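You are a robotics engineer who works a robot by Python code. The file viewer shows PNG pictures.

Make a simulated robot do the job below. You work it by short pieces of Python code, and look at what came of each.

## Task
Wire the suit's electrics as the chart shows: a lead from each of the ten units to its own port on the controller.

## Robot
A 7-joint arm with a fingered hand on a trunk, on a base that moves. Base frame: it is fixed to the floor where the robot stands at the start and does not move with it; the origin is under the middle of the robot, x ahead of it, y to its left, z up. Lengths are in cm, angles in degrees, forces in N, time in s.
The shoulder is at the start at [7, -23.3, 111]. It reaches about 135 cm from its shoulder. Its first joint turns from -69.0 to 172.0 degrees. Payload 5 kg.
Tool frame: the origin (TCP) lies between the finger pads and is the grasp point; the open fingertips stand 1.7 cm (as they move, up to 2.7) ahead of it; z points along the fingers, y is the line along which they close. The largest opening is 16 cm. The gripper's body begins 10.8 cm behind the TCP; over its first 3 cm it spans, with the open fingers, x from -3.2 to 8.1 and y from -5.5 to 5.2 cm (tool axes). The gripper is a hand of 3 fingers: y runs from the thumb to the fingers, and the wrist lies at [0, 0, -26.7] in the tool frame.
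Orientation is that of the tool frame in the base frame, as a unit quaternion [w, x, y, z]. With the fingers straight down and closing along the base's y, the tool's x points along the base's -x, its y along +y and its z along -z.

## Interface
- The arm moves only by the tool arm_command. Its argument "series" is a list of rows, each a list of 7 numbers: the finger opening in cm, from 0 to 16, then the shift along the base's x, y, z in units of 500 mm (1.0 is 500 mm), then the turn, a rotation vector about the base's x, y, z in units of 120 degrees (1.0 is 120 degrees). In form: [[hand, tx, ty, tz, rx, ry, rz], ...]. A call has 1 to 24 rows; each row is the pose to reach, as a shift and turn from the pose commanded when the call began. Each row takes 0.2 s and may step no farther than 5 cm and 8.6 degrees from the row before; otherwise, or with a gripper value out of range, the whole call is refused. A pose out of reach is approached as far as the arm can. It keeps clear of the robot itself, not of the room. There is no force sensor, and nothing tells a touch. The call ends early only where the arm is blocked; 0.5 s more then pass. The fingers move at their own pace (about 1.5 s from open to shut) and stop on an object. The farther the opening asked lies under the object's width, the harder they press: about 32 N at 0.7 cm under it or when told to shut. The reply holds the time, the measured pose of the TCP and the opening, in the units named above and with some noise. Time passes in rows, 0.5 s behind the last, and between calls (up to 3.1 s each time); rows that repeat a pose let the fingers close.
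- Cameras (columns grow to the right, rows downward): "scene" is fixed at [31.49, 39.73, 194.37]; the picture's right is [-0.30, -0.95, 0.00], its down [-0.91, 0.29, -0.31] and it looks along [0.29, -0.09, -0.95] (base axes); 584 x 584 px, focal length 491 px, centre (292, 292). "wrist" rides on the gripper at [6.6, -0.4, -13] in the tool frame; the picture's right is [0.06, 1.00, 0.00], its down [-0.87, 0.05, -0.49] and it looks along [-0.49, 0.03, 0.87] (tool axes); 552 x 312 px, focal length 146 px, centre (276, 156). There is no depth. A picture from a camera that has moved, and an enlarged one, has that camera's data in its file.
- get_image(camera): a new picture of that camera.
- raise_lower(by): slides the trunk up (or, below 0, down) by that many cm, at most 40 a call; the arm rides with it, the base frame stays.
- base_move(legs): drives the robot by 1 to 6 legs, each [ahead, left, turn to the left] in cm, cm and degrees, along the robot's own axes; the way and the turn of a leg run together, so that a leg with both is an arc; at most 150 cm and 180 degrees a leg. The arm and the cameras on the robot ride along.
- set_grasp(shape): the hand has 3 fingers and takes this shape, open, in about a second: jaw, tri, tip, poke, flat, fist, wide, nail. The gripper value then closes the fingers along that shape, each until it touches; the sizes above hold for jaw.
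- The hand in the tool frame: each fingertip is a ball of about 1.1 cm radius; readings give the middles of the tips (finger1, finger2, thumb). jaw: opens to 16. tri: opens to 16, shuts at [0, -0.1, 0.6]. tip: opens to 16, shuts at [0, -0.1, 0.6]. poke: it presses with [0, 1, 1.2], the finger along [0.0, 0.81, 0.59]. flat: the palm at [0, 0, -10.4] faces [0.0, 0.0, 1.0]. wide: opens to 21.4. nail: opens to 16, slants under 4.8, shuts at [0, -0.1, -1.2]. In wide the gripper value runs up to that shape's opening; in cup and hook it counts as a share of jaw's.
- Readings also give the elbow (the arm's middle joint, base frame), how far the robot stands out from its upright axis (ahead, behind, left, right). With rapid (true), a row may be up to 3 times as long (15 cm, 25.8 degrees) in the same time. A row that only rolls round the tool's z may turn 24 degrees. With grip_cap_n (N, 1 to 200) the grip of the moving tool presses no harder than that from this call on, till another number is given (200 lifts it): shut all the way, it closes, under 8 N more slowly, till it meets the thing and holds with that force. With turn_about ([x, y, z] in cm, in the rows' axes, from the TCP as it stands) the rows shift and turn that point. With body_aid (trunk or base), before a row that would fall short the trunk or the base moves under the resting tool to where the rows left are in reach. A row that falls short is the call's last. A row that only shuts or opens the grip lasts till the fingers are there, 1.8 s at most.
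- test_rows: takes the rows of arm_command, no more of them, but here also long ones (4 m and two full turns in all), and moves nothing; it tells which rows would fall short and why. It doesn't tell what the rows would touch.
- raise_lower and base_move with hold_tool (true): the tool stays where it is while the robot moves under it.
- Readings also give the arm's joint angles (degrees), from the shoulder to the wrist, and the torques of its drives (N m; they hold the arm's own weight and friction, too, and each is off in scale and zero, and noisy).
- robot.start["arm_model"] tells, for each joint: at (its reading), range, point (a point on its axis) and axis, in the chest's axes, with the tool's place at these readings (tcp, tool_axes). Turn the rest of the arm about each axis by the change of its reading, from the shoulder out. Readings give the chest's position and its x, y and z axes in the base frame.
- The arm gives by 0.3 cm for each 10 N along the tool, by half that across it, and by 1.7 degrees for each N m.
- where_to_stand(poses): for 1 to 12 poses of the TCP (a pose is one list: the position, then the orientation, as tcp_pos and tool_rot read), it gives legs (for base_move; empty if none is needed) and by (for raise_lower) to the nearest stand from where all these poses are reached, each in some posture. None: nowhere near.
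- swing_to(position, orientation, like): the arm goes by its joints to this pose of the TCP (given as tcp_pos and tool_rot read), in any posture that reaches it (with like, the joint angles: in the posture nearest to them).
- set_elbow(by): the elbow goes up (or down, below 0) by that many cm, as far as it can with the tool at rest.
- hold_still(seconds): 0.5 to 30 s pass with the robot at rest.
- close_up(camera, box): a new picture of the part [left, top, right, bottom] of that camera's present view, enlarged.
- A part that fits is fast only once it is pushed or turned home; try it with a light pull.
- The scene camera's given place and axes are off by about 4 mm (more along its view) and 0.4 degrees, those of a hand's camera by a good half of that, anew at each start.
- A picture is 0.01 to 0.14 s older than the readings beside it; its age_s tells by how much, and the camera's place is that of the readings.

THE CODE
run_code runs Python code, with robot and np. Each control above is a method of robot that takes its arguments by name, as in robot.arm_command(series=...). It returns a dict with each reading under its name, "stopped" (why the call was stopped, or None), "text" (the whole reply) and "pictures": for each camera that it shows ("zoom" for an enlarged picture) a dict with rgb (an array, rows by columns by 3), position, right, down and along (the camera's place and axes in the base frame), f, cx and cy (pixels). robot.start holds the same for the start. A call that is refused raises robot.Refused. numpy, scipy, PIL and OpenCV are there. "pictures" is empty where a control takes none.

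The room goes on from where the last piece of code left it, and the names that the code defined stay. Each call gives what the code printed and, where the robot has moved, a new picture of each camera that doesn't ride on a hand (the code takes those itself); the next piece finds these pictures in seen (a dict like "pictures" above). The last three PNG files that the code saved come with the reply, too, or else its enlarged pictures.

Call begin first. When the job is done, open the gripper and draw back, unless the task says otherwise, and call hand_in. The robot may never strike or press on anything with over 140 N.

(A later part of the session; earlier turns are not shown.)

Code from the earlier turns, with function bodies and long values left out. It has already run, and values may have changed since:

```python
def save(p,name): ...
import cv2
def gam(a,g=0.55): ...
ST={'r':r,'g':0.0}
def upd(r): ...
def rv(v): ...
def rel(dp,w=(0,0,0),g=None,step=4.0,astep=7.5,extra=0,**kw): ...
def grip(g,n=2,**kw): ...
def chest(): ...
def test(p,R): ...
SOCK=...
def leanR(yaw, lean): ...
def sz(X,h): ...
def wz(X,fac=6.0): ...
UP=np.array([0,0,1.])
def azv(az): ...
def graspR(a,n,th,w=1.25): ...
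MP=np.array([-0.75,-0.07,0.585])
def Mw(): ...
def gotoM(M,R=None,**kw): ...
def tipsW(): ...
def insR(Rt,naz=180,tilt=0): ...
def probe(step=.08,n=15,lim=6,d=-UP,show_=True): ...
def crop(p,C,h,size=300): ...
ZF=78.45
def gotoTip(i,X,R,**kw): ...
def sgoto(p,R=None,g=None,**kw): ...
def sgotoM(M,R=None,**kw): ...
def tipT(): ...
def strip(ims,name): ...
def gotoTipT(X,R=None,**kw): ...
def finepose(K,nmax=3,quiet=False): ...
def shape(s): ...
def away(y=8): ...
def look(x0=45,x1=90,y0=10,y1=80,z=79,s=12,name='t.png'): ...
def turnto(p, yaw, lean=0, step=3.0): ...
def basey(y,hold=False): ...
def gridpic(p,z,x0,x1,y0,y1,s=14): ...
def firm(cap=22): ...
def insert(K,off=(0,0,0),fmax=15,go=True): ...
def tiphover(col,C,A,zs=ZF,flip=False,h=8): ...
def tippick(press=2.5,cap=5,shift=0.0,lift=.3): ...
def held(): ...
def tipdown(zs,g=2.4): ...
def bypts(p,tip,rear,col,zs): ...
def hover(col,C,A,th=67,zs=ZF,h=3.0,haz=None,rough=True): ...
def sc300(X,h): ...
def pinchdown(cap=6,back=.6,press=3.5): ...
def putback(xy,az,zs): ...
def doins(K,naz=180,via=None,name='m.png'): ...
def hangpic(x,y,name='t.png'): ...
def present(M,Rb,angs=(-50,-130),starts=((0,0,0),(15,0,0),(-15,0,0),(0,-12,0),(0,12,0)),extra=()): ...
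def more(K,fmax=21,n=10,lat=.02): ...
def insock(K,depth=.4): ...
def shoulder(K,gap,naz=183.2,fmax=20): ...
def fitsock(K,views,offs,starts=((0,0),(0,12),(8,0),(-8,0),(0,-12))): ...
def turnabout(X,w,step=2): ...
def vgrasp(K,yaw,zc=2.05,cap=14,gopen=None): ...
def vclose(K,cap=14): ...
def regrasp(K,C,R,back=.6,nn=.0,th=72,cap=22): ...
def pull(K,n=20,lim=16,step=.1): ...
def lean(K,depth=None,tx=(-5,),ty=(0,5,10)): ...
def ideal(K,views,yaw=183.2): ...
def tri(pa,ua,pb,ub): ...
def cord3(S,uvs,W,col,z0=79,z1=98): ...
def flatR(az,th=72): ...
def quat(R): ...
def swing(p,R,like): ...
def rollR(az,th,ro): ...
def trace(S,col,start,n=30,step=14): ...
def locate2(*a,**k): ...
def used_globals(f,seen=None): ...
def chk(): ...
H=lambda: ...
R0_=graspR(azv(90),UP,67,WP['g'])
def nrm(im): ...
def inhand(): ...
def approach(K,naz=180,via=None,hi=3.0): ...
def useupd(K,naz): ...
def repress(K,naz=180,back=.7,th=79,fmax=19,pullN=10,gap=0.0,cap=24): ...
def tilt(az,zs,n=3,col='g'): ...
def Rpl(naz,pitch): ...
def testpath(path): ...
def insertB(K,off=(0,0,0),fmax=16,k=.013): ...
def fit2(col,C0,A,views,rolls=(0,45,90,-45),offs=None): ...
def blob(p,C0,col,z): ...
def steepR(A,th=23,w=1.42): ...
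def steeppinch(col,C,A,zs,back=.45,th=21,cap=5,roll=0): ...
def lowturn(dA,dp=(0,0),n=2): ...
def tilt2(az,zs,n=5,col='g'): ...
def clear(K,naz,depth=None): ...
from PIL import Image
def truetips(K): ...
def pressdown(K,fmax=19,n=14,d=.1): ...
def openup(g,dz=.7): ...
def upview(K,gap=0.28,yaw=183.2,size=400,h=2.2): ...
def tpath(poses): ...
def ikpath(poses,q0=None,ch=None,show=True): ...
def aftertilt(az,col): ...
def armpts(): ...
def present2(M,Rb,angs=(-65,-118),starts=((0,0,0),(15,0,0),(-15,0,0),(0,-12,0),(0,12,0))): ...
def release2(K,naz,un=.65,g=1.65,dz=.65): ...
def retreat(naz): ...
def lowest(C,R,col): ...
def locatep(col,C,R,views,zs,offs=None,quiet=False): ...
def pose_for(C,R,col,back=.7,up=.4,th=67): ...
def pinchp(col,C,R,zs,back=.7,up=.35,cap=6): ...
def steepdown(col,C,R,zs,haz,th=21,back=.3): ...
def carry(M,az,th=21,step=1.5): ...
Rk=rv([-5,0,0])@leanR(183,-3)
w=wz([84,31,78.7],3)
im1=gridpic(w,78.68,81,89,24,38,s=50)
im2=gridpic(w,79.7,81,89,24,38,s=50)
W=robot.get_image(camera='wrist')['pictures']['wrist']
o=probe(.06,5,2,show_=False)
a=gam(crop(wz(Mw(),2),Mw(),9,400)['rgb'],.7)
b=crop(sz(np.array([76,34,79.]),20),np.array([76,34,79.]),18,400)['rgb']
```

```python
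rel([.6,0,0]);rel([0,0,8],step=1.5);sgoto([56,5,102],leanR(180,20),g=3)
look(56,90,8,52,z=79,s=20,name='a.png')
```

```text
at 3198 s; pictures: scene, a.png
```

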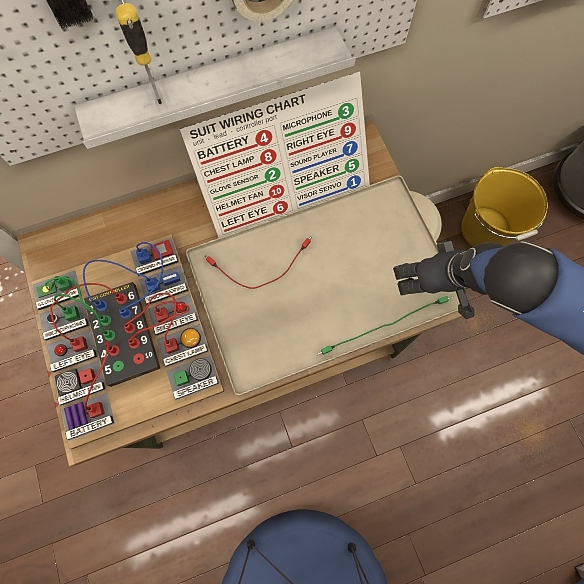

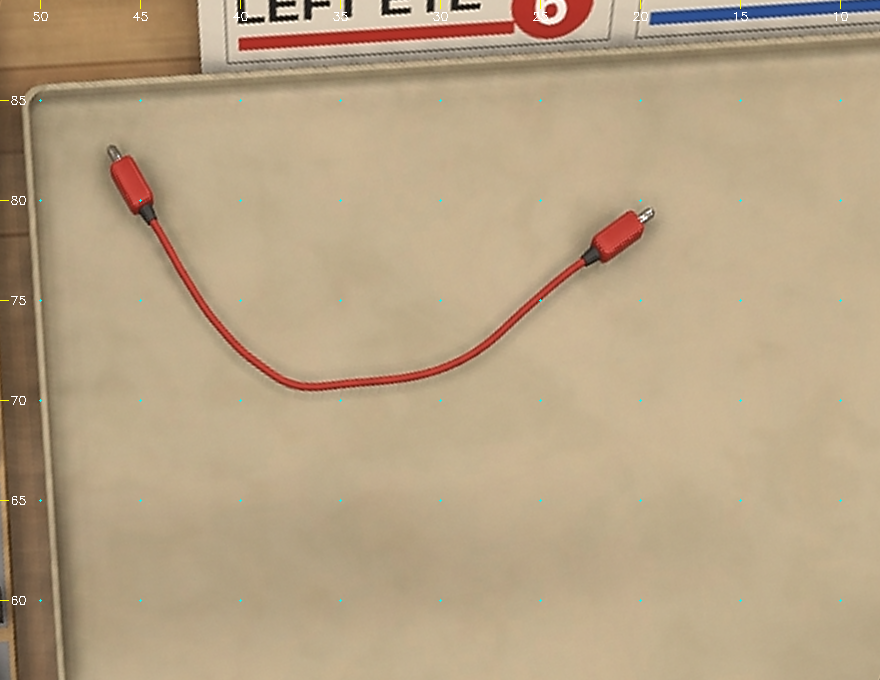

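```python
CX4,AX4=locate2('r',[80.8,45.4,79.1],28)
c,Cc=chest()
for by,bz in ((50,c[2]),(62,c[2]),(62,c[2]-8),(72,c[2])):
    print('base',by,bz);ch=(np.array([c[0],by,bz]),Cc)
    ikpath([(CX4+[-5,0,10],graspR(azv(a),UP,67,1.42)) for a in (90,60,AX4)]+[(CX4+[0,0,.5],graspR(azv(AX4),UP,67,1.42))],q0=[86,53,-96,112,-20,21,137],ch=ch)
```

```text
plug r [80.66 45.38 79.12] az 29.5 roll 3 err 0.040
base 50 111.85
[ 89.  45. -97.  87. -24.  41. 132.] e 0.000 elbow [ 34. -10. 111.] wrist [ 74.  21. 100.]
[ 84.  52. -92. 106. -18.   1. 148.] e 0.000 elbow [ 30. -15. 108.] wrist [ 62.  25. 100.]
[ 83.  48. -91. 117. -22. -42. 166.] e 0.000 elbow [ 32. -12. 107.] wrist [ 53.  35. 100.]
[ 77.  45. -94. 108.  -9. -38. 155.] e 0.000 elbow [ 34. -10. 102.] wrist [58. 35. 91.]
base 62 111.85
[ 91.  52. -99.  84. -27.  50. 127.] e 0.000 elbow [ 30.  -3. 112.] wrist [ 74.  21. 100.]
[ 84.  61. -91. 104. -19.  11. 144.] e 0.000 elbow [ 23.  -8. 109.] wrist [ 62.  25. 100.]
[ 83.  59. -90. 117. -19. -32. 160.] e 0.000 elbow [ 24.  -7. 108.] wrist [ 53.  35. 100.]
[ 76.  55. -93. 108.  -8. -28. 152.] e 0.000 elbow [ 26.  -5. 103.] wrist [58. 35. 91.]
base 62 103.85
[ 96.  52. -97.  85. -30.  51. 130.] e 0.000 elbow [ 29.  -3. 107.] wrist [ 74.  21. 100.]
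[ 90.  61. -90. 105. -24.  12. 149.] e 0.000 elbow [ 23.  -8. 104.] wrist [ 62.  25. 100.]
[ 89.  59. -88. 118. -28. -30. 168.] e 0.000 elbow [ 24.  -7. 104.] wrist [ 53.  35. 100.]
[ 82.  56. -91. 111. -17. -28. 158.] e 0.000 elbow [26. -5. 99.] wrist [58. 35. 91.]
base 72 111.85
[  93.   55. -102.   79.  -30.   58.  120.] e 0.000 elbow [ 27.   5. 113.] wrist [ 74.  21. 100.]
[ 83.  66. -90. 100. -21.  20. 140.] e 0.000 elbow [ 18.  -1. 109.] wrist [ 62.  25. 100.]
[ 81.  67. -89. 115. -17. -22. 156.] e 0.000 elbow [ 17.  -1. 108.] wrist [ 53.  35. 100.]
[ 75.  62. -92. 106.  -8. -19. 150.] e 0.000 elbow [ 21.   1. 104.] wrist [58. 35. 91.]
at 3198 s; pictures: 6069_zoom.png
```

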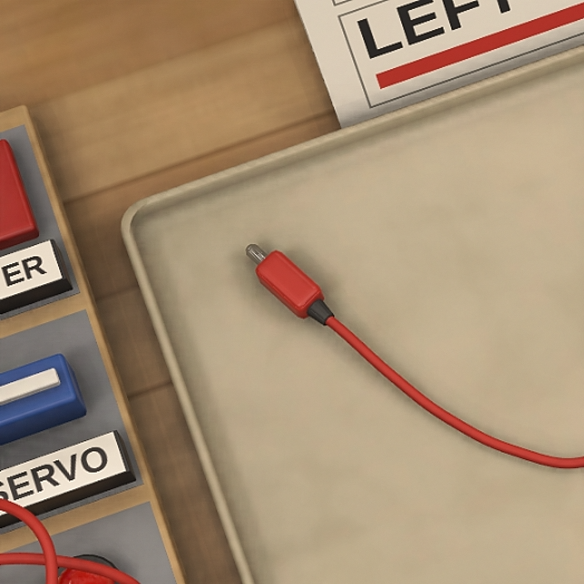

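```python
sgoto([66,30,102],leanR(180,20));basey(62)
shape('tip');grip(5,1);turnto([72,38,ZF+16],150,step=4)
sgotoM([72,41,ZF+13],graspR(azv(85),UP,67,1.42));sgotoM([76,43,ZF+12],graspR(azv(55),UP,67,1.42));sgotoM([78,44,ZF+10],graspR(azv(AX4),UP,67,1.42))
print(ST['r']['joint angles'],armpts()[3:].round(0).tolist())
C,A=hover('r',CX4,AX4,zs=ZF,rough=False);print(ST['r']['joint angles'],armpts()[3:].round(0).tolist())
pinchdown(back=.6);a=H();firm();b=H();rel([-2,-1,7]);
strip([ST['pre'],a,b,H()],'a.png')
```

```text
[80.0, 58.3, -86.9, 115.4, -19.7, -30.8, 158.5] [[25.0, -7.0, 106.0], [51.0, 26.0, 104.0], [55.0, 34.0, 100.0], [60.0, 36.0, 98.0]]
plug r [80.72 45.33 79.1 ] az 29.6 roll 1 err 0.039
[75.6, 55.5, -88.0, 111.0, -13.9, -30.2, 153.7] [[26.0, -6.0, 103.0], [53.0, 27.0, 98.0], [58.0, 35.0, 95.0], [62.0, 37.0, 93.0]]
corr [-0.04  0.02] floor [(79.55, 0.8), (79.69, 3.8)] M [80.14 44.98 79.55] now [80.24 44.99 79.57] tips z [79.51 79.61] [[1.47, 0.78, 0.5], [-1.5, 1.39, 0.7], [-0.06, -1.4, 0.51]]
held [[1.53, 0.43, 0.31], [-1.5, 1.39, 0.7], [-0.06, -1.36, 0.38]]
at 3223 s; pictures: scene, a.png
```

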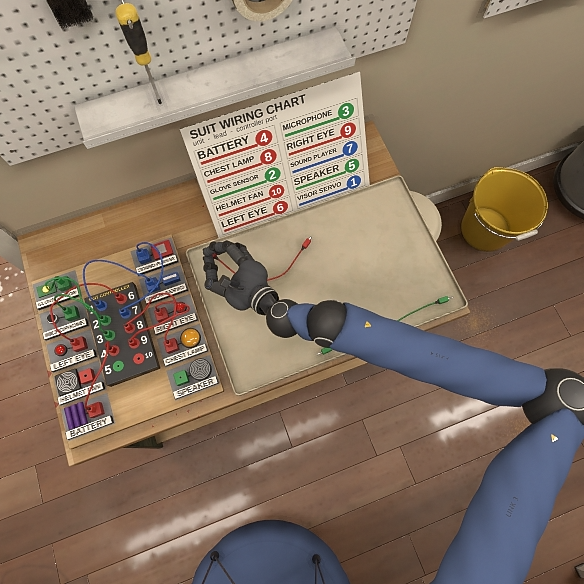

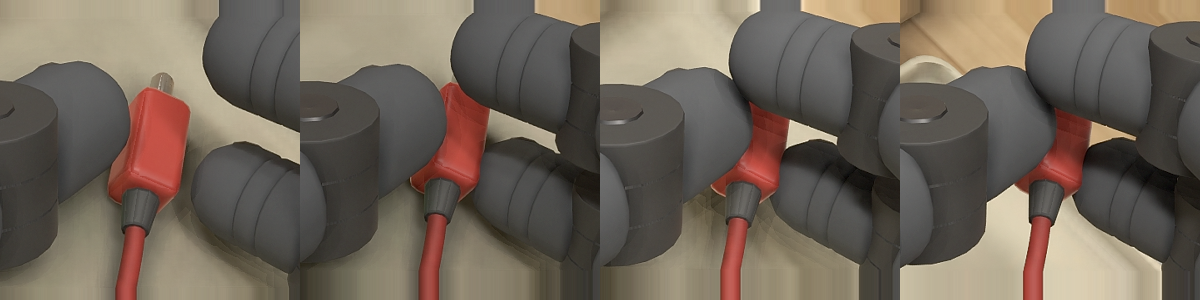

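```python
sgotoM([70,42,91],graspR(azv(60),UP,67,1.42),step=2,astep=6);sgotoM([58,40,95],graspR(azv(88),UP,67,1.42),step=2,astep=6)
basey(50,hold=True)
pics=present2(np.array([54,40,95.]),R0_)
strip(pics,'a.png')
for nz in (150,165,180,195):print(nz,{k:v for k,v in clear('10',nz).items() if v[0]<3.5})
c,Cc=chest()
for by in (38,50):
  for az in (165,145):
    print('base',by,'az',az);ch=(np.array([c[0],by,c[2]]),Cc)
    ikpath([(np.array([57,44,79.6]),graspR(azv(az),UP,t,1.42)) for t in (21,45,67)],q0=[107,10,-122,78,-71,43,42],ch=ch)
```

```text
arm z [106.8 101.3  99.6  98.7]
 arm z [101.6  89.2  89.9  90.9]
tip [0.01 0.41 3.41] moved [0.03 0.1  0.03] axis [0.39 0.15 0.91] turn [ 2. -2. -1.] offs [-0.07  0.03  0.03  0.01 -0.    0.  ] sd [0.03 0.02 0.03 2.65 0.37 0.59] 
 in plug frame (a,b,n): G [-0.13  1.28  2.42] F [-0.62 -1.41  0.33] T [-0.7   1.59  0.54]
150 {'4': (np.float64(1.49), 5), '9': (np.float64(1.67), 7)}
165 {'4': (np.float64(2.33), 5), '9': (np.float64(2.08), 7)}
180 {'4': (np.float64(3.23), 5), 'chest': (np.float64(3.13), 9), '9': (np.float64(2.47), 4)}
195 {'chest': (np.float64(2.71), 9), '9': (np.float64(2.46), 11)}
base 38 az 165
[ 106.   16. -111.   91.  -70.   36.   66.] e 0.000 elbow [ 45.   3. 125.] wrist [ 65.  40. 105.]
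[ 103.    9. -120.   72.  -78.   65.   46.] e 0.000 elbow [ 47.  10. 122.] wrist [75. 38. 99.]
[ 104.    3. -143.   66.  -36.   99.   72.] e 0.000 elbow [ 47.  15. 122.] wrist [81. 36. 91.]
base 38 az 145
[ 103.   22. -106.   96.  -68.   29.   88.] e 0.000 elbow [ 45.  -2. 122.] wrist [ 64.  37. 105.]
[  96.   23. -105.   83.  -67.   51.   78.] e 0.000 elbow [ 45.  -3. 116.] wrist [71. 32. 99.]
[  92.   19. -110.   71.  -69.   75.   67.] e 0.000 elbow [ 46.  -0. 112.] wrist [76. 28. 91.]
base 50 az 165
[ 108.   26. -115.   96.  -71.   36.   59.] e 0.000 elbow [ 42.   6. 126.] wrist [ 65.  40. 105.]
[ 106.   16. -126.   77.  -80.   66.   38.] e 0.000 elbow [ 45.  14. 125.] wrist [75. 38. 99.]
[ 108.   14. -143.   75.  -40.   95.   66.] e 0.153 elbow [ 45.  16. 126.] wrist [78. 35. 93.]
base 50 az 145
[ 105.   32. -109.  100.  -68.   30.   81.] e 0.000 elbow [ 40.   1. 123.] wrist [ 64.  37. 105.]
[ 100.   31. -111.   86.  -70.   54.   69.] e 0.000 elbow [ 42.   2. 119.] wrist [71. 32. 99.]
[  98.   24. -123.   72.  -75.   83.   52.] e 0.000 elbow [ 45.   8. 117.] wrist [76. 28. 91.]
at 3237 s; pictures: scene, a.png
```

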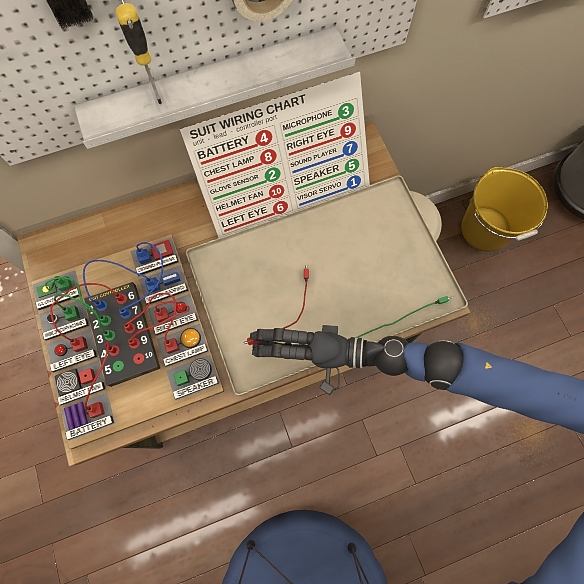

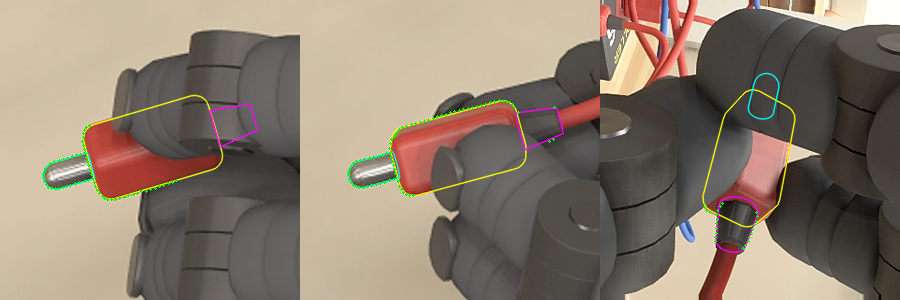

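```python
Ri=insR(ST['Rt'],180)
gotoTipT(np.array([47,41,94.]),Ri,step=2,astep=6);gotoTipT(np.array([45,47,89.]),Ri,step=1.5);print(ST['r']['joint angles'])
gotoTipT(np.array([48,55,85.5]),Ri,step=1.5);gotoTipT(np.array([53,63,84.5]),Ri,step=1.5)
W=robot.get_image(camera='wrist')['pictures']['wrist']
gotoTipT(np.array([57.5,65.5,84.]),Ri,step=1.0);gotoTipT(SOCK['10']+[0,0,1.1],Ri,step=.8)
d,ims=inhand();print(ST['r']['joint angles'])
W=robot.get_image(camera='wrist')['pictures']['wrist']
strip([gam(cv2.resize(W['rgb'],None,fx=2,fy=2,interpolation=cv2.INTER_CUBIC),.75)],'b.png');strip(ims,'a.png')
```

```text
[127.7, 25.0, -109.4, 138.6, -69.1, -3.0, 83.1]
in-hand change [ 1.7 -1.3 -2.1] tip [ 0.02 -0.08  0.07]
[117.3, 5.2, -111.5, 106.7, -65.8, -3.8, 72.3]
at 3249 s; pictures: scene, b.png, a.png
```

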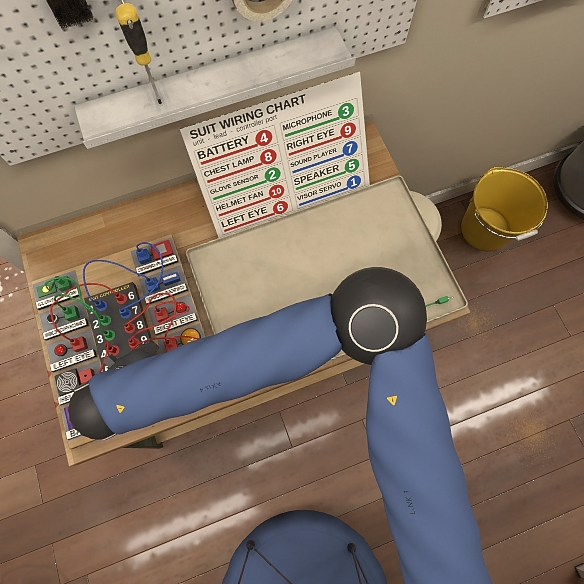

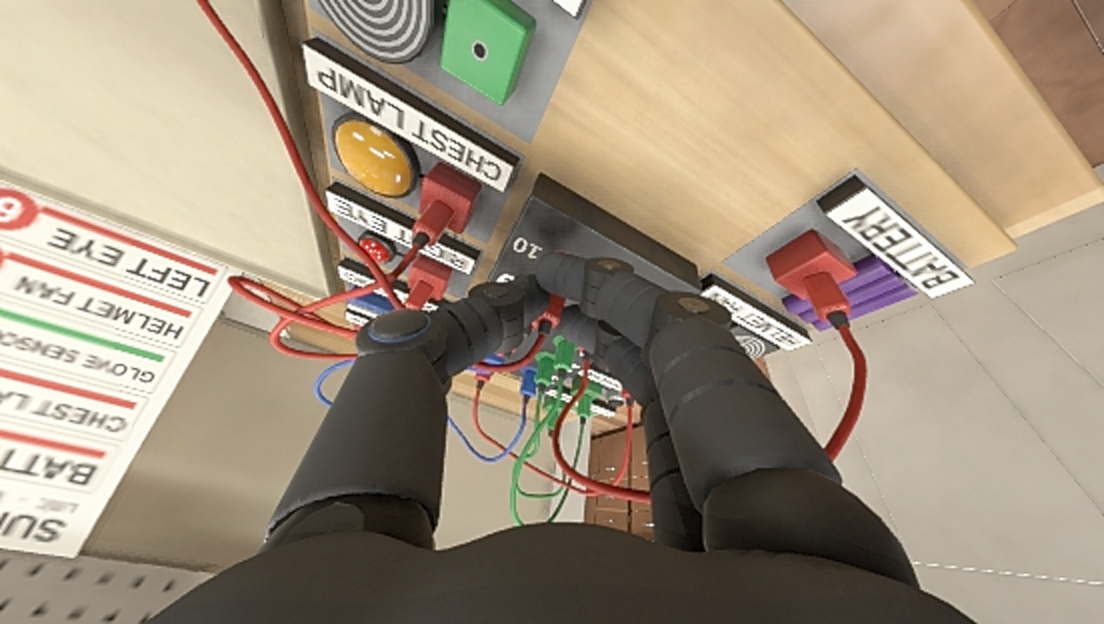

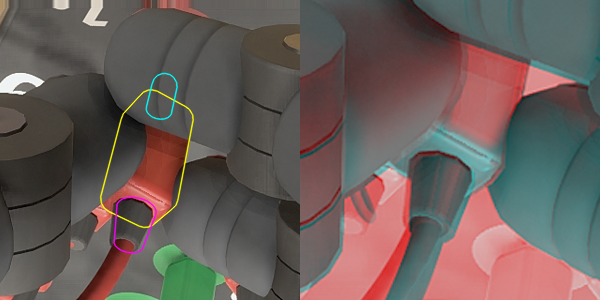

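```python
s=insert('10')
strip([ST['ins'],upview('10',gap=0,yaw=180,size=300)],'a.png')
```

```text
fine ['spk'] [-0.01 -0.04  0.01] cost 0.3
 err [ 0.07  0.06 -0.6 ]
 fine ['spk'] [-0.07 -0.05 -0.01] cost 1.0
 err [ 0.06 -0.11 -0.03]
-0.11:-0 -0.04:4 0.13:-0 0.21:3 0.19:4 0.32:4 0.46:5 (s0.09) 0.46:5 0.48:7 (s0.10) 0.48:6 0.56:8 (s0.11) 0.66:10 (s0.12) 0.71:11 (s0.13) 1.00:8 1.03:8 (s0.12) 1.15:9 1.16:10 (s0.14) 1.20:12 (s0.15) 1.20:12 (s0.15) 1.16:17 (s0.16) | home F [-4.7 -3.2 17.3] [[1.46, -0.11, 0.15], [-1.51, 1.3, 0.54], [0.01, -1.12, 0.34]]
at 3260 s; pictures: scene, a.png
```

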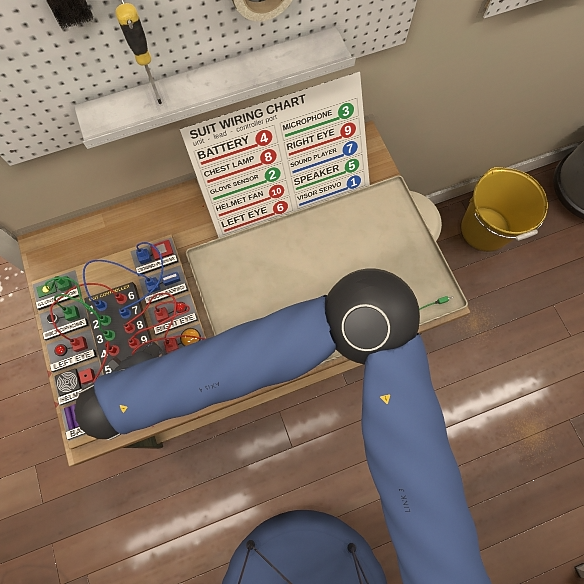

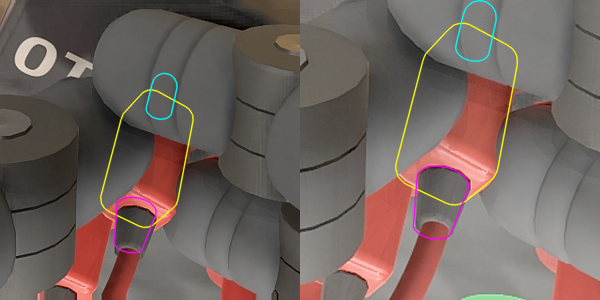

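```python
ims=release2('10',180,un=.7);strip(ims,'a.png')
retreat(195)
sgoto([50,56,100],leanR(180,20));sgoto([52,42,97],leanR(180,15),g=8);w=wz([58,47,80],3.5);W1=w
sgoto([56,20,102],leanR(180,20),g=3)
s=sz(np.array([58,55,81.]),15);S1=s
save(s,'b.png');strip([gam(w['rgb'],.75)],'c.png')
```

```text
unloaded [-3.8 -1.3  3.5] open [-0.7  0.1  1.6]
seat 10 gap -0.02 +- 0.04 xy [ 0.   -0.01] tilt [-0.   0.1]
at 3271 s; pictures: scene, a.png, b.png, c.png
```

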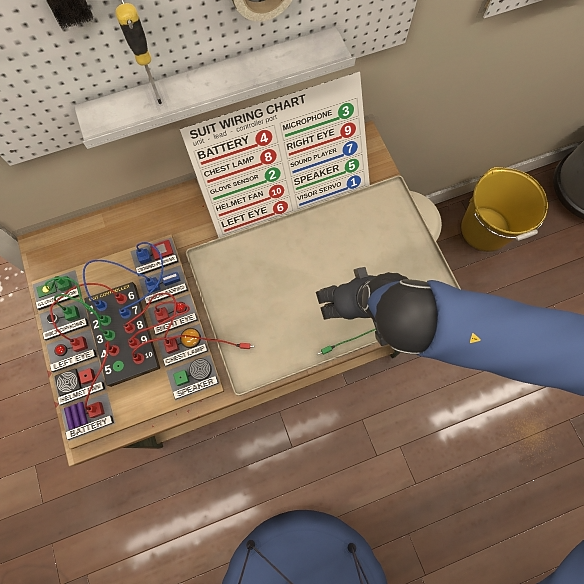

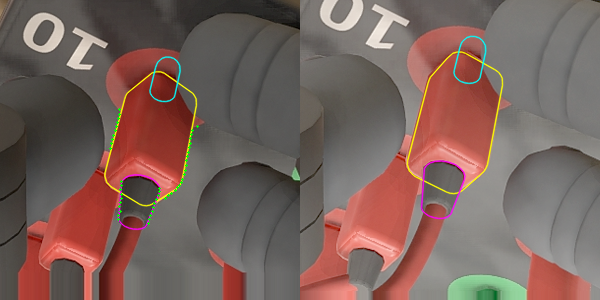

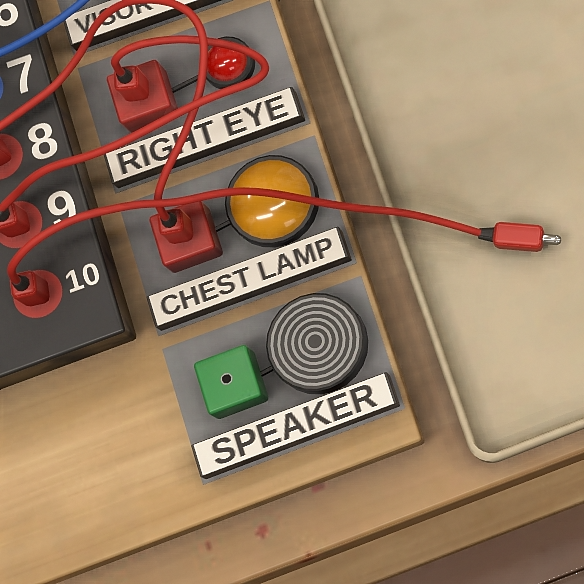

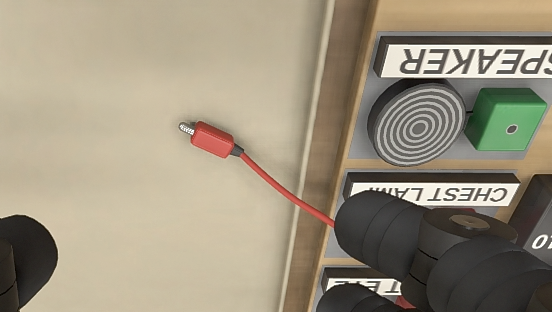

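```python
CY,AY=locate2('r',[56.8,43,79.1],247)
basey(40)
Rs=graspR(azv(AY),UP,21,1.42);M=np.r_[(CY-.45*azv(AY))[:2],ZF+1.65]
grip(2.6,1)
sgotoM(M+[0,-5,14],leanR(215,0));sgotoM(M+[0,-1,9],Rs);gotoM(M+[0,0,5],Rs,step=2)
w=wz(CY,4);CY,AY=locate2('r',CY,AY,ZF,p=w,rough=True);print(ST['r']['joint angles'])
ims=steeppinch('r',CY,AY,ZF,back=.5,th=21,cap=4)
strip([ST['loc']]+ims,'a.png')
```

```text
plug r [57.41 43.19 79.11] az -112.6 roll -2 err 0.034
plug r [57.4  43.23 79.12] az -112.4 roll 3 err 0.045
[125.1, -4.1, -132.8, 91.0, -68.0, 44.0, -11.8]
plug r [57.34 43.19 79.12] az -112.0 roll 2 err 0.020
[(79.91, 0.8), (79.96, 4.1)] [(79.79, 2.6)] [[1.56, 0.8, 0.56], [-1.43, 1.42, 0.73], [-0.02, -1.34, 0.46]] [1.29 1.44]
at 3290 s; pictures: scene, a.png
```

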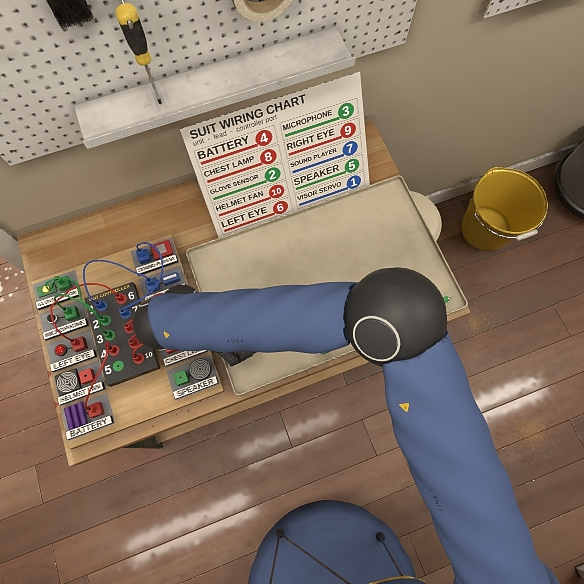

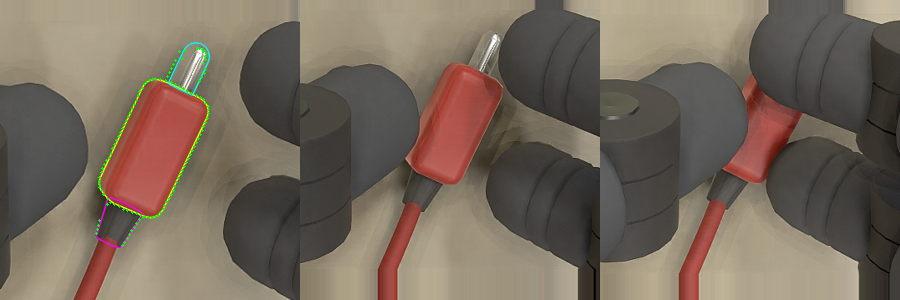

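```python
print(tipsW()[1:].mean(0))
ims=lowturn(-33,(-.4,1.1),n=1)+lowturn(-33,(-.3,.45),n=1)+lowturn(-32,(-.2,.2),n=1)
print(ST['r']['joint angles'],tipsW().round(2).tolist())
strip(ims+[gam(crop(wz(Mw(),2.5),Mw(),8,300)['rgb'],.75)],'a.png');save(sz(np.array([59,52,80.]),15),'b.png')
```

```text
[57.52 43.65 79.81]
[(79.88, 4.8)] [[-1.43, 1.42, 0.73], [-0.05, -1.28, 0.32]] [57.12 44.68 79.97]
[(79.86, 3.0)] [[-1.45, 1.41, 0.61], [-0.03, -1.3, 0.46]] [56.91 45.12 79.93]
[(79.92, 1.8)] [[-1.5, 1.38, 0.56], [0.04, -1.3, 0.42]] [56.58 45.24 80.04]
[104.8, 20.4, -107.9, 96.1, -66.9, 31.6, 84.2] [[54.48, 46.14, 80.82], [57.46, 46.51, 79.98], [55.7, 43.97, 80.09]]
at 3303 s; pictures: scene, a.png, b.png
```

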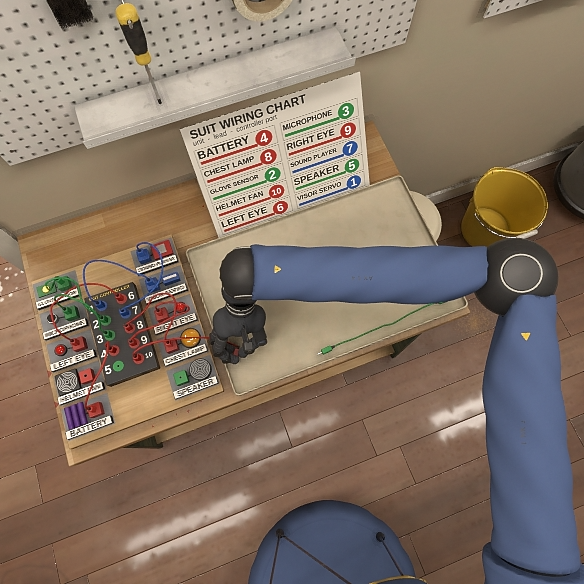

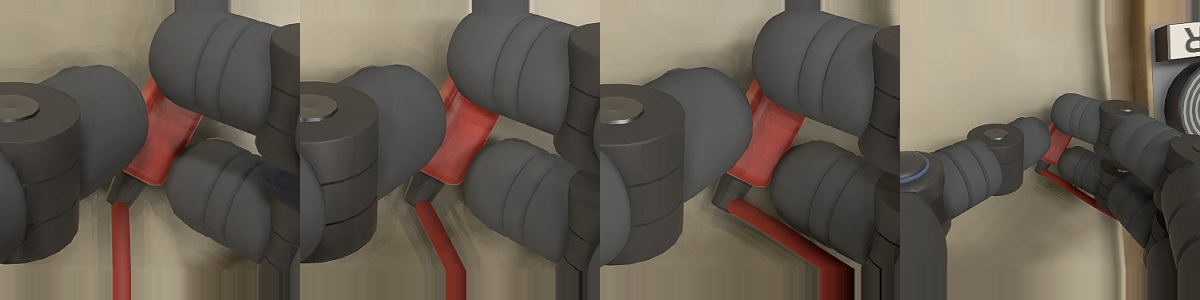

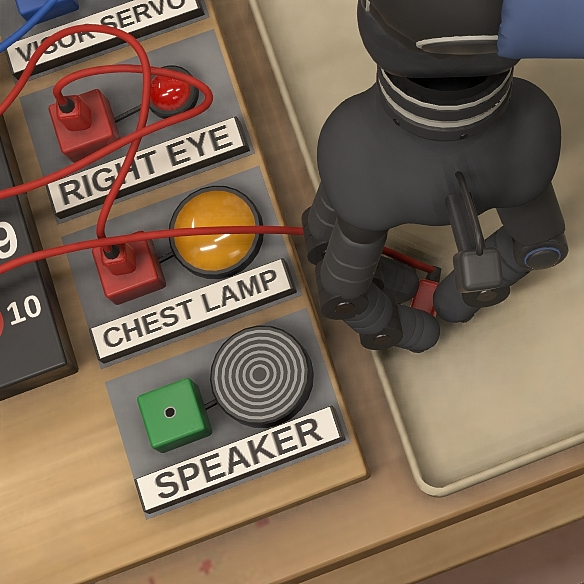

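```python
ims=tilt2(147,ZF,n=5,col='r')
print(ST['r']['joint angles'],armpts()[3:].round(0).tolist())
strip(ims[1:],'a.png');strip([gam(crop(wz(Mw(),2.5),Mw(),8,500)['rgb'],.75),crop(sz(np.array([60,53,80.]),17),np.array([60,53,80.]),16,500)['rgb']],'b.png')
```

```text
every row is in reach
fingertips at the last pose, as now bent (base frame): [[5
0 [(79.76, 1.9), (79.75, 3.6)] [1.25 1.48] [[-1.5, 1.44, 0.71], [0.04, -1.3, 0.42]]
1 [(79.68, -0.7), (79.68, 2.6)] [1.27 1.4 ] [[-1.53, 1.42, 0.57], [-0.09, -1.21, 0.38]]
2 [(79.69, 3.1)] [1.27 1.39] [[-1.53, 1.42, 0.57], [-0.08, -1.27, 0.39]]
3 [(79.6, 1.4), (79.59, 3.5)] [1.13 1.28] [[-1.49, 1.45, 0.66], [-0.08, -1.27, 0.39]]
4 [(79.48, 2.9)] [1.02 1.16] [[-1.45, 1.45, 0.75], [-0.08, -1.27, 0.39]]
[93.1, 18.9, -111.5, 72.3, -68.9, 75.6, 65.9] [[47.0, 2.0, 113.0], [75.0, 31.0, 101.0], [76.0, 31.0, 91.0], [72.0, 34.0, 89.0]]
at 3316 s; pictures: scene, a.png, b.png
```

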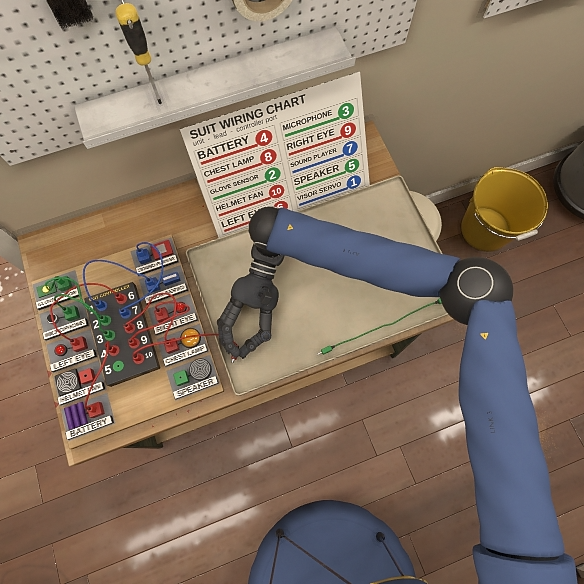

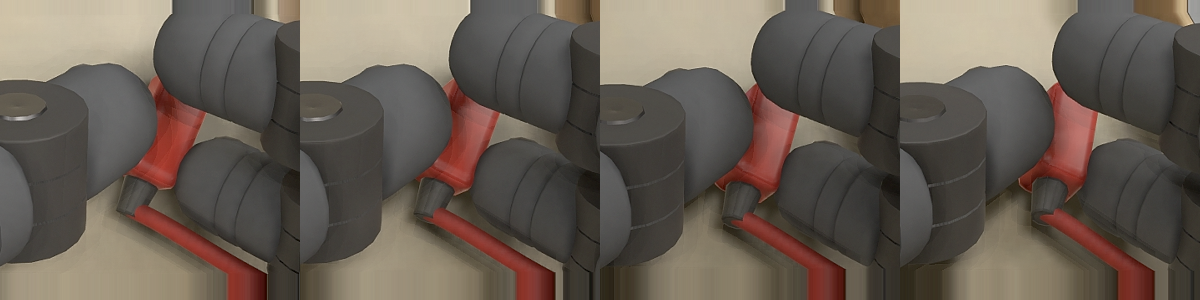

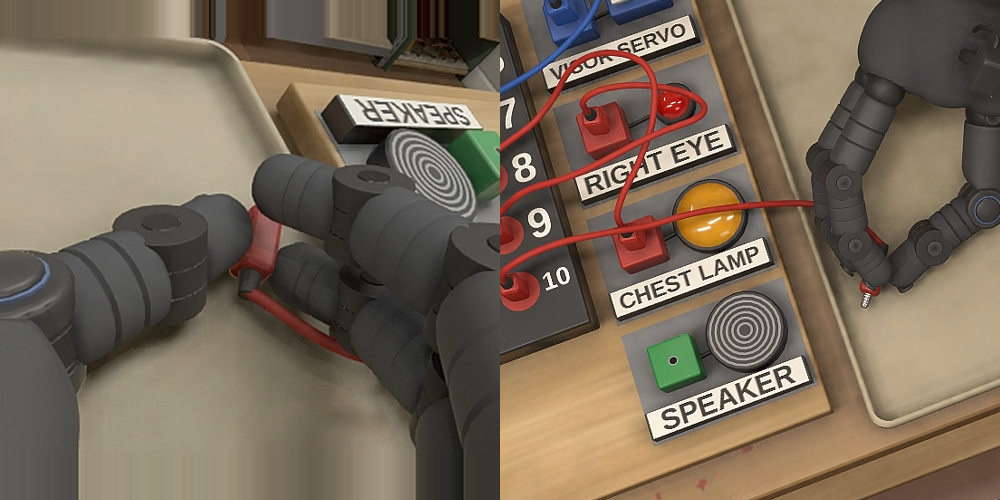

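```python
a=aftertilt(147,'r');rel([-1.5,2.5,5],step=1.5);b=H()
sgotoM([52,53,92],graspR(azv(115),UP,67,1.42),step=2,astep=6);sgotoM([52,56,95],graspR(azv(90),UP,67,1.42),step=2,astep=6)
basey(56,hold=True)
pics=present2(np.array([52,56,95.]),R0_)
strip([a,b]+pics,'a.png');print(ST['r']['joint angles'])
for nz in (70,85,100,115,130,150,180):print(nz,{k:v for k,v in clear('fan',nz).items() if v[0]<4})
```

```text
held [[1.46, 0.44, 0.39], [-1.48, 1.58, 0.81], [-0.01, -1.13, 0.37]]
 arm z [ 94.7 101.2  99.8  98.9]
 arm z [88.1 88.5 89.7 90.7]
tip [0.07 0.35 3.58] moved [0.07 0.03 0.2 ] axis [0.42 0.08 0.9 ] turn [ 3. -2.  3.] offs [ 0.06  0.03 -0.08 -0.02  0.    0.  ] sd [0.03 0.02 0.04 2.46 0.35 0.72] 
 in plug frame (a,b,n): G [-0.07  1.3   2.42] F [-0.78 -1.43  0.48] T [-0.73  1.58  0.71]
[53.2, 59.6, -59.8, 134.1, -18.7, -7.3, 73.4]
70 {'leye': (np.float64(2.77), 5), 'bat': (np.float64(3.84), 10)}
85 {'leye': (np.float64(2.97), 5), 'bat': (np.float64(3.0), 10)}
100 {'leye': (np.float64(3.51), 5), 'bat': (np.float64(2.57), 10)}
115 {'bat': (np.float64(2.69), 9)}
130 {'bat': (np.float64(2.89), 9)}
150 {'bat': (np.float64(2.9), 1)}
180 {'bat': (np.float64(1.71), 2)}
at 3336 s; pictures: scene, a.png
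```

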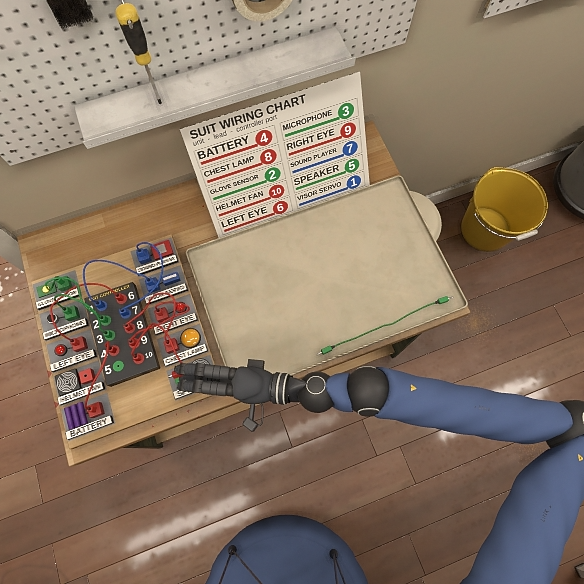

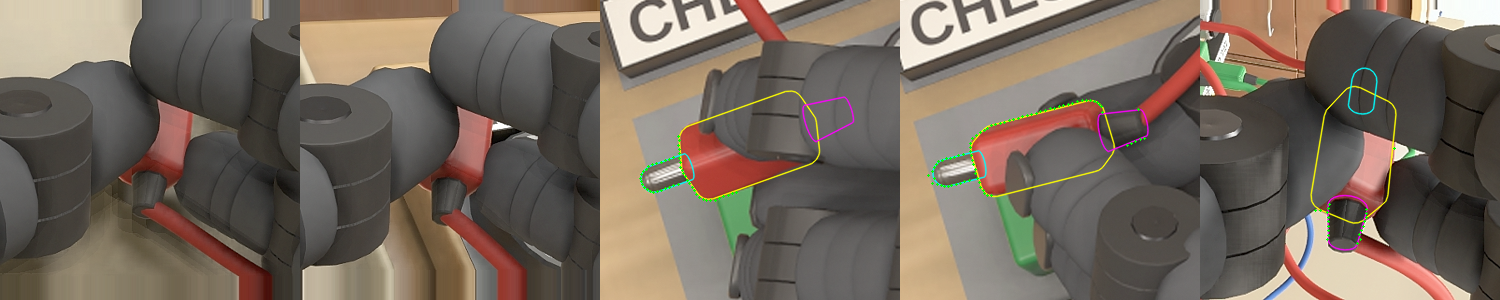

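```python
Ri=insR(ST['Rt'],170);X=np.array([53,63,96.])
print(test(X-Ri@tipT(),Ri)[:60])
gotoTipT(X,Ri,step=2,astep=6);print(ST['r']['joint angles']);basey(76,hold=True);print(ST['r']['joint angles'],ST['r']['stopped'],ST['r']['chest position'])
for nz in (100,110,120):
    R_=insR(ST['Rt'],nz);print(nz);ikpath([(Xx-R_@tipT()+R_@MP,R_) for Xx in (np.array([60,76,98.]),SOCK['fan']+[0,2,8],SOCK['fan']-[0,0,1])])
W=robot.get_image(camera='wrist')['pictures']['wrist']
strip([gam(cv2.resize(W['rgb'],None,fx=2,fy=2,interpolation=cv2.INTER_CUBIC),.75)],'b.png')
```

```text
every row is in reach
fingertips at the last pose, as now be
[124.9, 16.9, -100.8, 122.1, -75.4, 2.8, 86.9]
[127.0, 39.2, -104.7, 131.8, -75.9, 2.0, 73.6] None [-14.26, 75.06, 111.66]
100
[ 134.    1. -122.   99.  -80.   28.  135.] e 0.000 elbow [ 34.  55. 149.] wrist [ 54.  87. 125.]
[ 128.   -5. -123.   95.  -78.   25.  139.] e 0.000 elbow [ 37.  60. 144.] wrist [ 55.  93. 118.]
[ 122.   -5. -126.   97.  -74.   18.  143.] e 0.000 elbow [ 41.  60. 139.] wrist [ 55.  91. 109.]
110
[ 133.    4. -119.  102.  -80.   22.  128.] e 0.000 elbow [ 34.  52. 149.] wrist [ 52.  86. 125.]
[ 127.   -2. -120.   98.  -77.   19.  132.] e 0.000 elbow [ 38.  58. 144.] wrist [ 53.  91. 118.]
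[ 121.   -2. -123.  101.  -74.   12.  136.] e 0.000 elbow [ 41.  57. 139.] wrist [ 53.  89. 109.]
120
[ 132.    7. -116.  106.  -80.   17.  121.] e 0.000 elbow [ 35.  49. 148.] wrist [ 50.  84. 125.]
[ 126.    1. -117.  102.  -78.   14.  125.] e 0.000 elbow [ 39.  55. 143.] wrist [ 51.  90. 118.]
[ 120.    1. -121.  104.  -74.    7.  128.] e 0.000 elbow [ 42.  54. 138.] wrist [ 51.  88. 109.]
at 3345 s; pictures: scene, b.png
```

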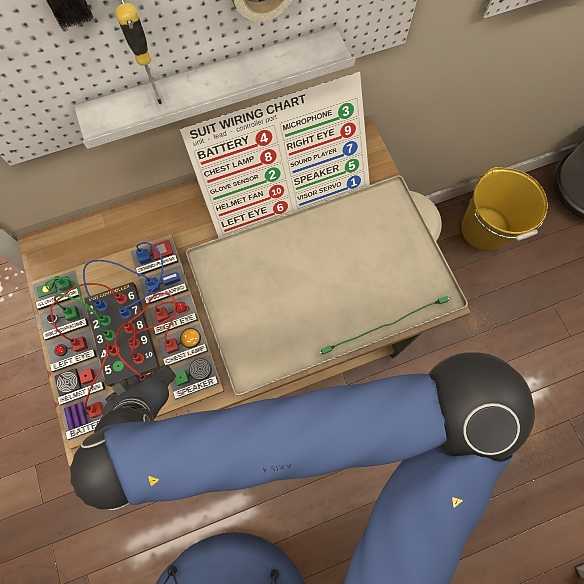

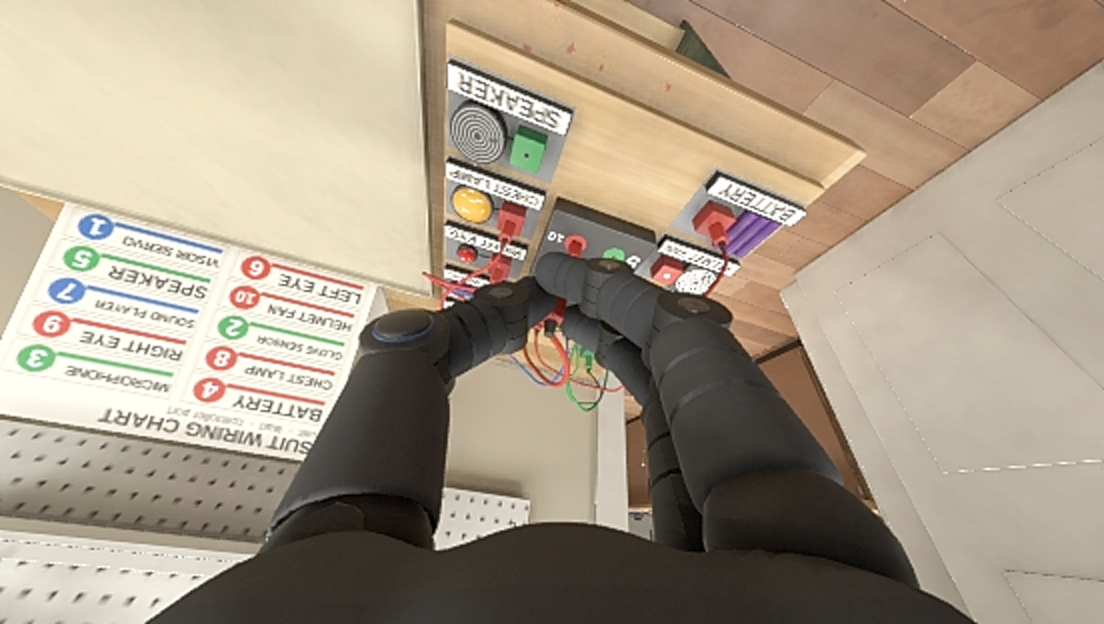

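```python
upd(robot.raise_lower(by=7,hold_tool=True));print(ST['r']['joint angles'],ST['r']['stopped'])
for X,nz in (([57,69,98.5],145),([61,78,98.5],112),([61.5,82,95],108)):
    R_=insR(ST['Rt'],nz);p=np.array(X,float)-R_@tipT();sgoto(p,R_,step=1.5,astep=5)
W=robot.get_image(camera='wrist')['pictures']['wrist'];a=gam(cv2.resize(W['rgb'],None,fx=2,fy=2,interpolation=cv2.INTER_CUBIC),.75)
gotoTipT(np.array([61.2,81,89.]),R_,step=1);d,ims=inhand()
W=robot.get_image(camera='wrist')['pictures']['wrist'];b=gam(cv2.resize(W['rgb'],None,fx=2,fy=2,interpolation=cv2.INTER_CUBIC),.75)
Image.fromarray(np.vstack([a,b])).save('b.png');strip(ims,'a.png');print(ST['r']['joint angles'])
```

```text
[121.6, 38.6, -107.8, 133.6, -73.8, -5.8, 75.1] None
in-hand change [-0.9 -0.4  0.2] tip [ 0.02 -0.01  0.03]
[125.0, -5.6, -126.3, 99.8, -70.5, 17.1, 139.1]
at 3354 s; pictures: scene, b.png, a.png
```

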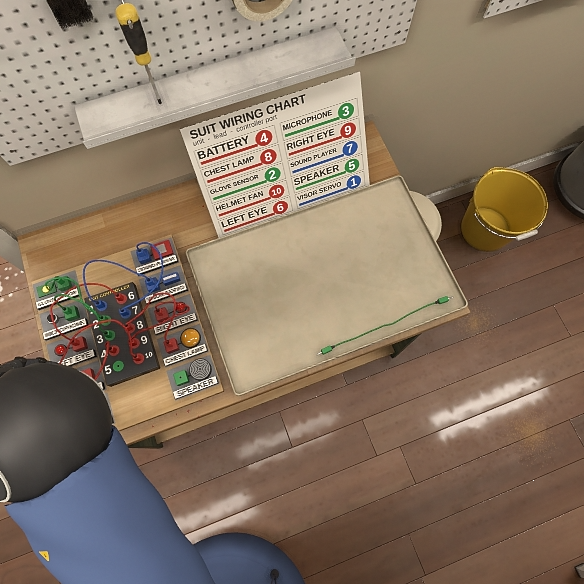

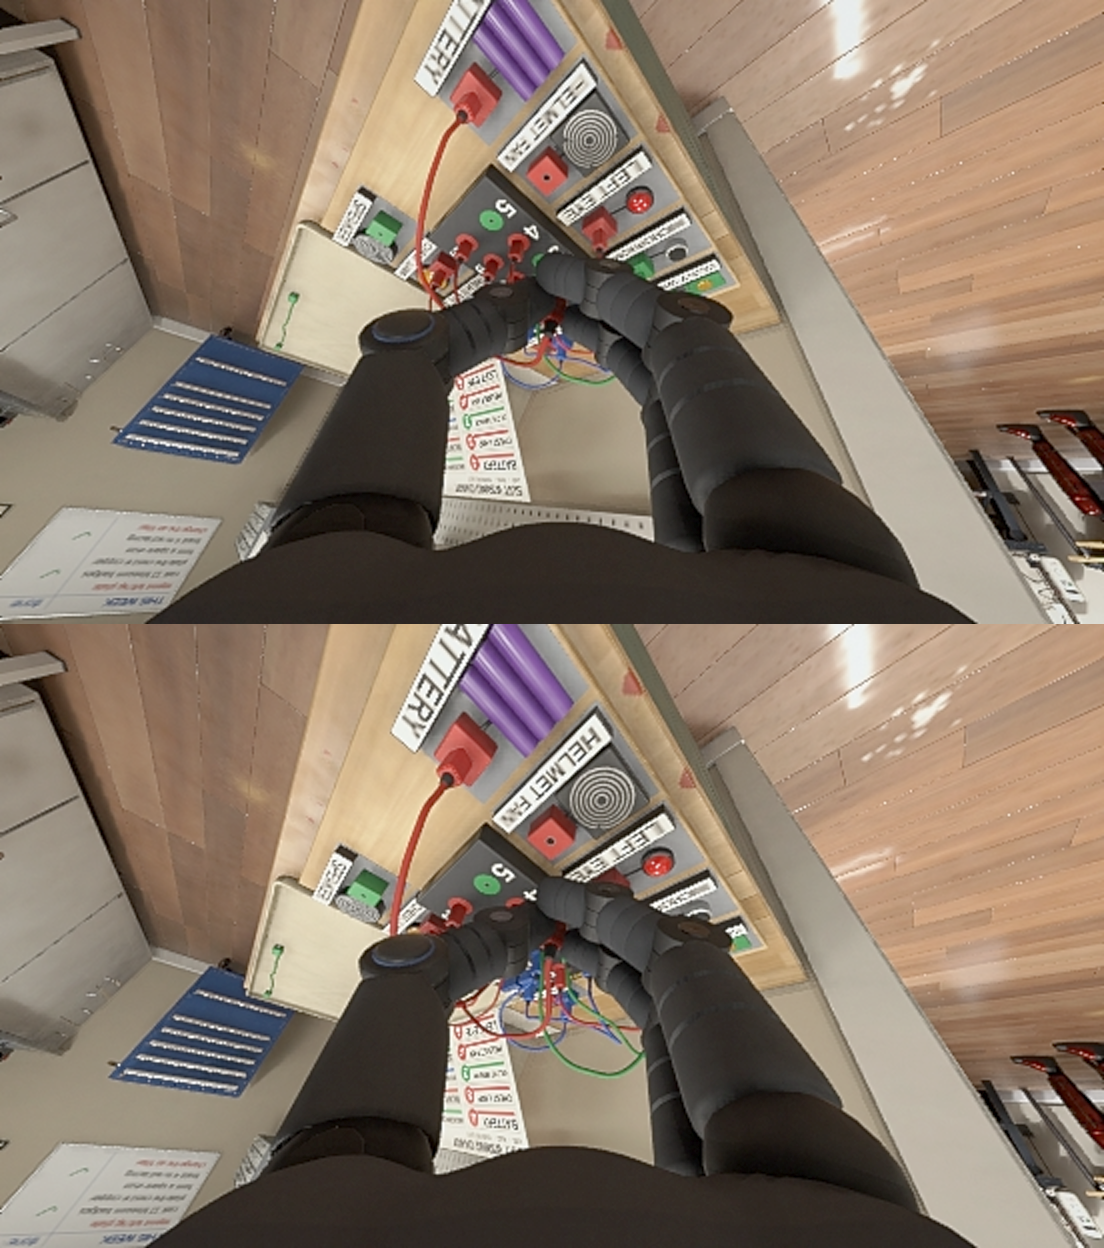

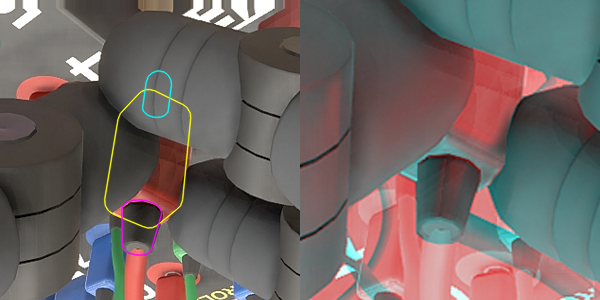

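```python
gotoTipT(SOCK['fan']+[0,0,3.5],R_,step=1);finepose('fan')
gotoTipT(SOCK['fan']+[0,0,1.1],R_,step=1);d,ims=inhand();print(ST['r']['joint angles'])
assert np.linalg.norm(d)<.2
s=insert('fan')
strip(ims+[ST['ins'],upview('fan',gap=0,yaw=108,size=300)],'a.png')
```

```text
fine ['fan'] [-0.05 -0.07  0.01] cost 1.2
in-hand change [-0.9 -1.1 -0.3] tip [ 0.02 -0.03  0.07]
[121.2, -5.4, -129.0, 100.8, -68.0, 12.9, 140.7]
 fine: none
 err [-0.16 -0.07 -0.77]
 fine: none
 err [ 0.11 -0.05  0.06]
-0.05:1 0.01:-1 0.11:0 0.13:1 0.19:1 0.30:3 0.31:5 (s0.03) 0.47:4 0.52:8 (s0.05) 0.53:6 0.64:8 (s0.06) 0.73:8 0.62:11 (s0.09) 0.97:9 1.13:9 (s0.08) 1.16:13 (s0.10) 1.17:13 (s0.10) 1.10:16 (s0.13) | home F [-3.3  0.2 15.6] [[1.57, 0.11, 0.31], [-1.48, 1.58, 0.81], [-0.05, -0.84, 0.26]]
at 3367 s; pictures: scene, a.png
```

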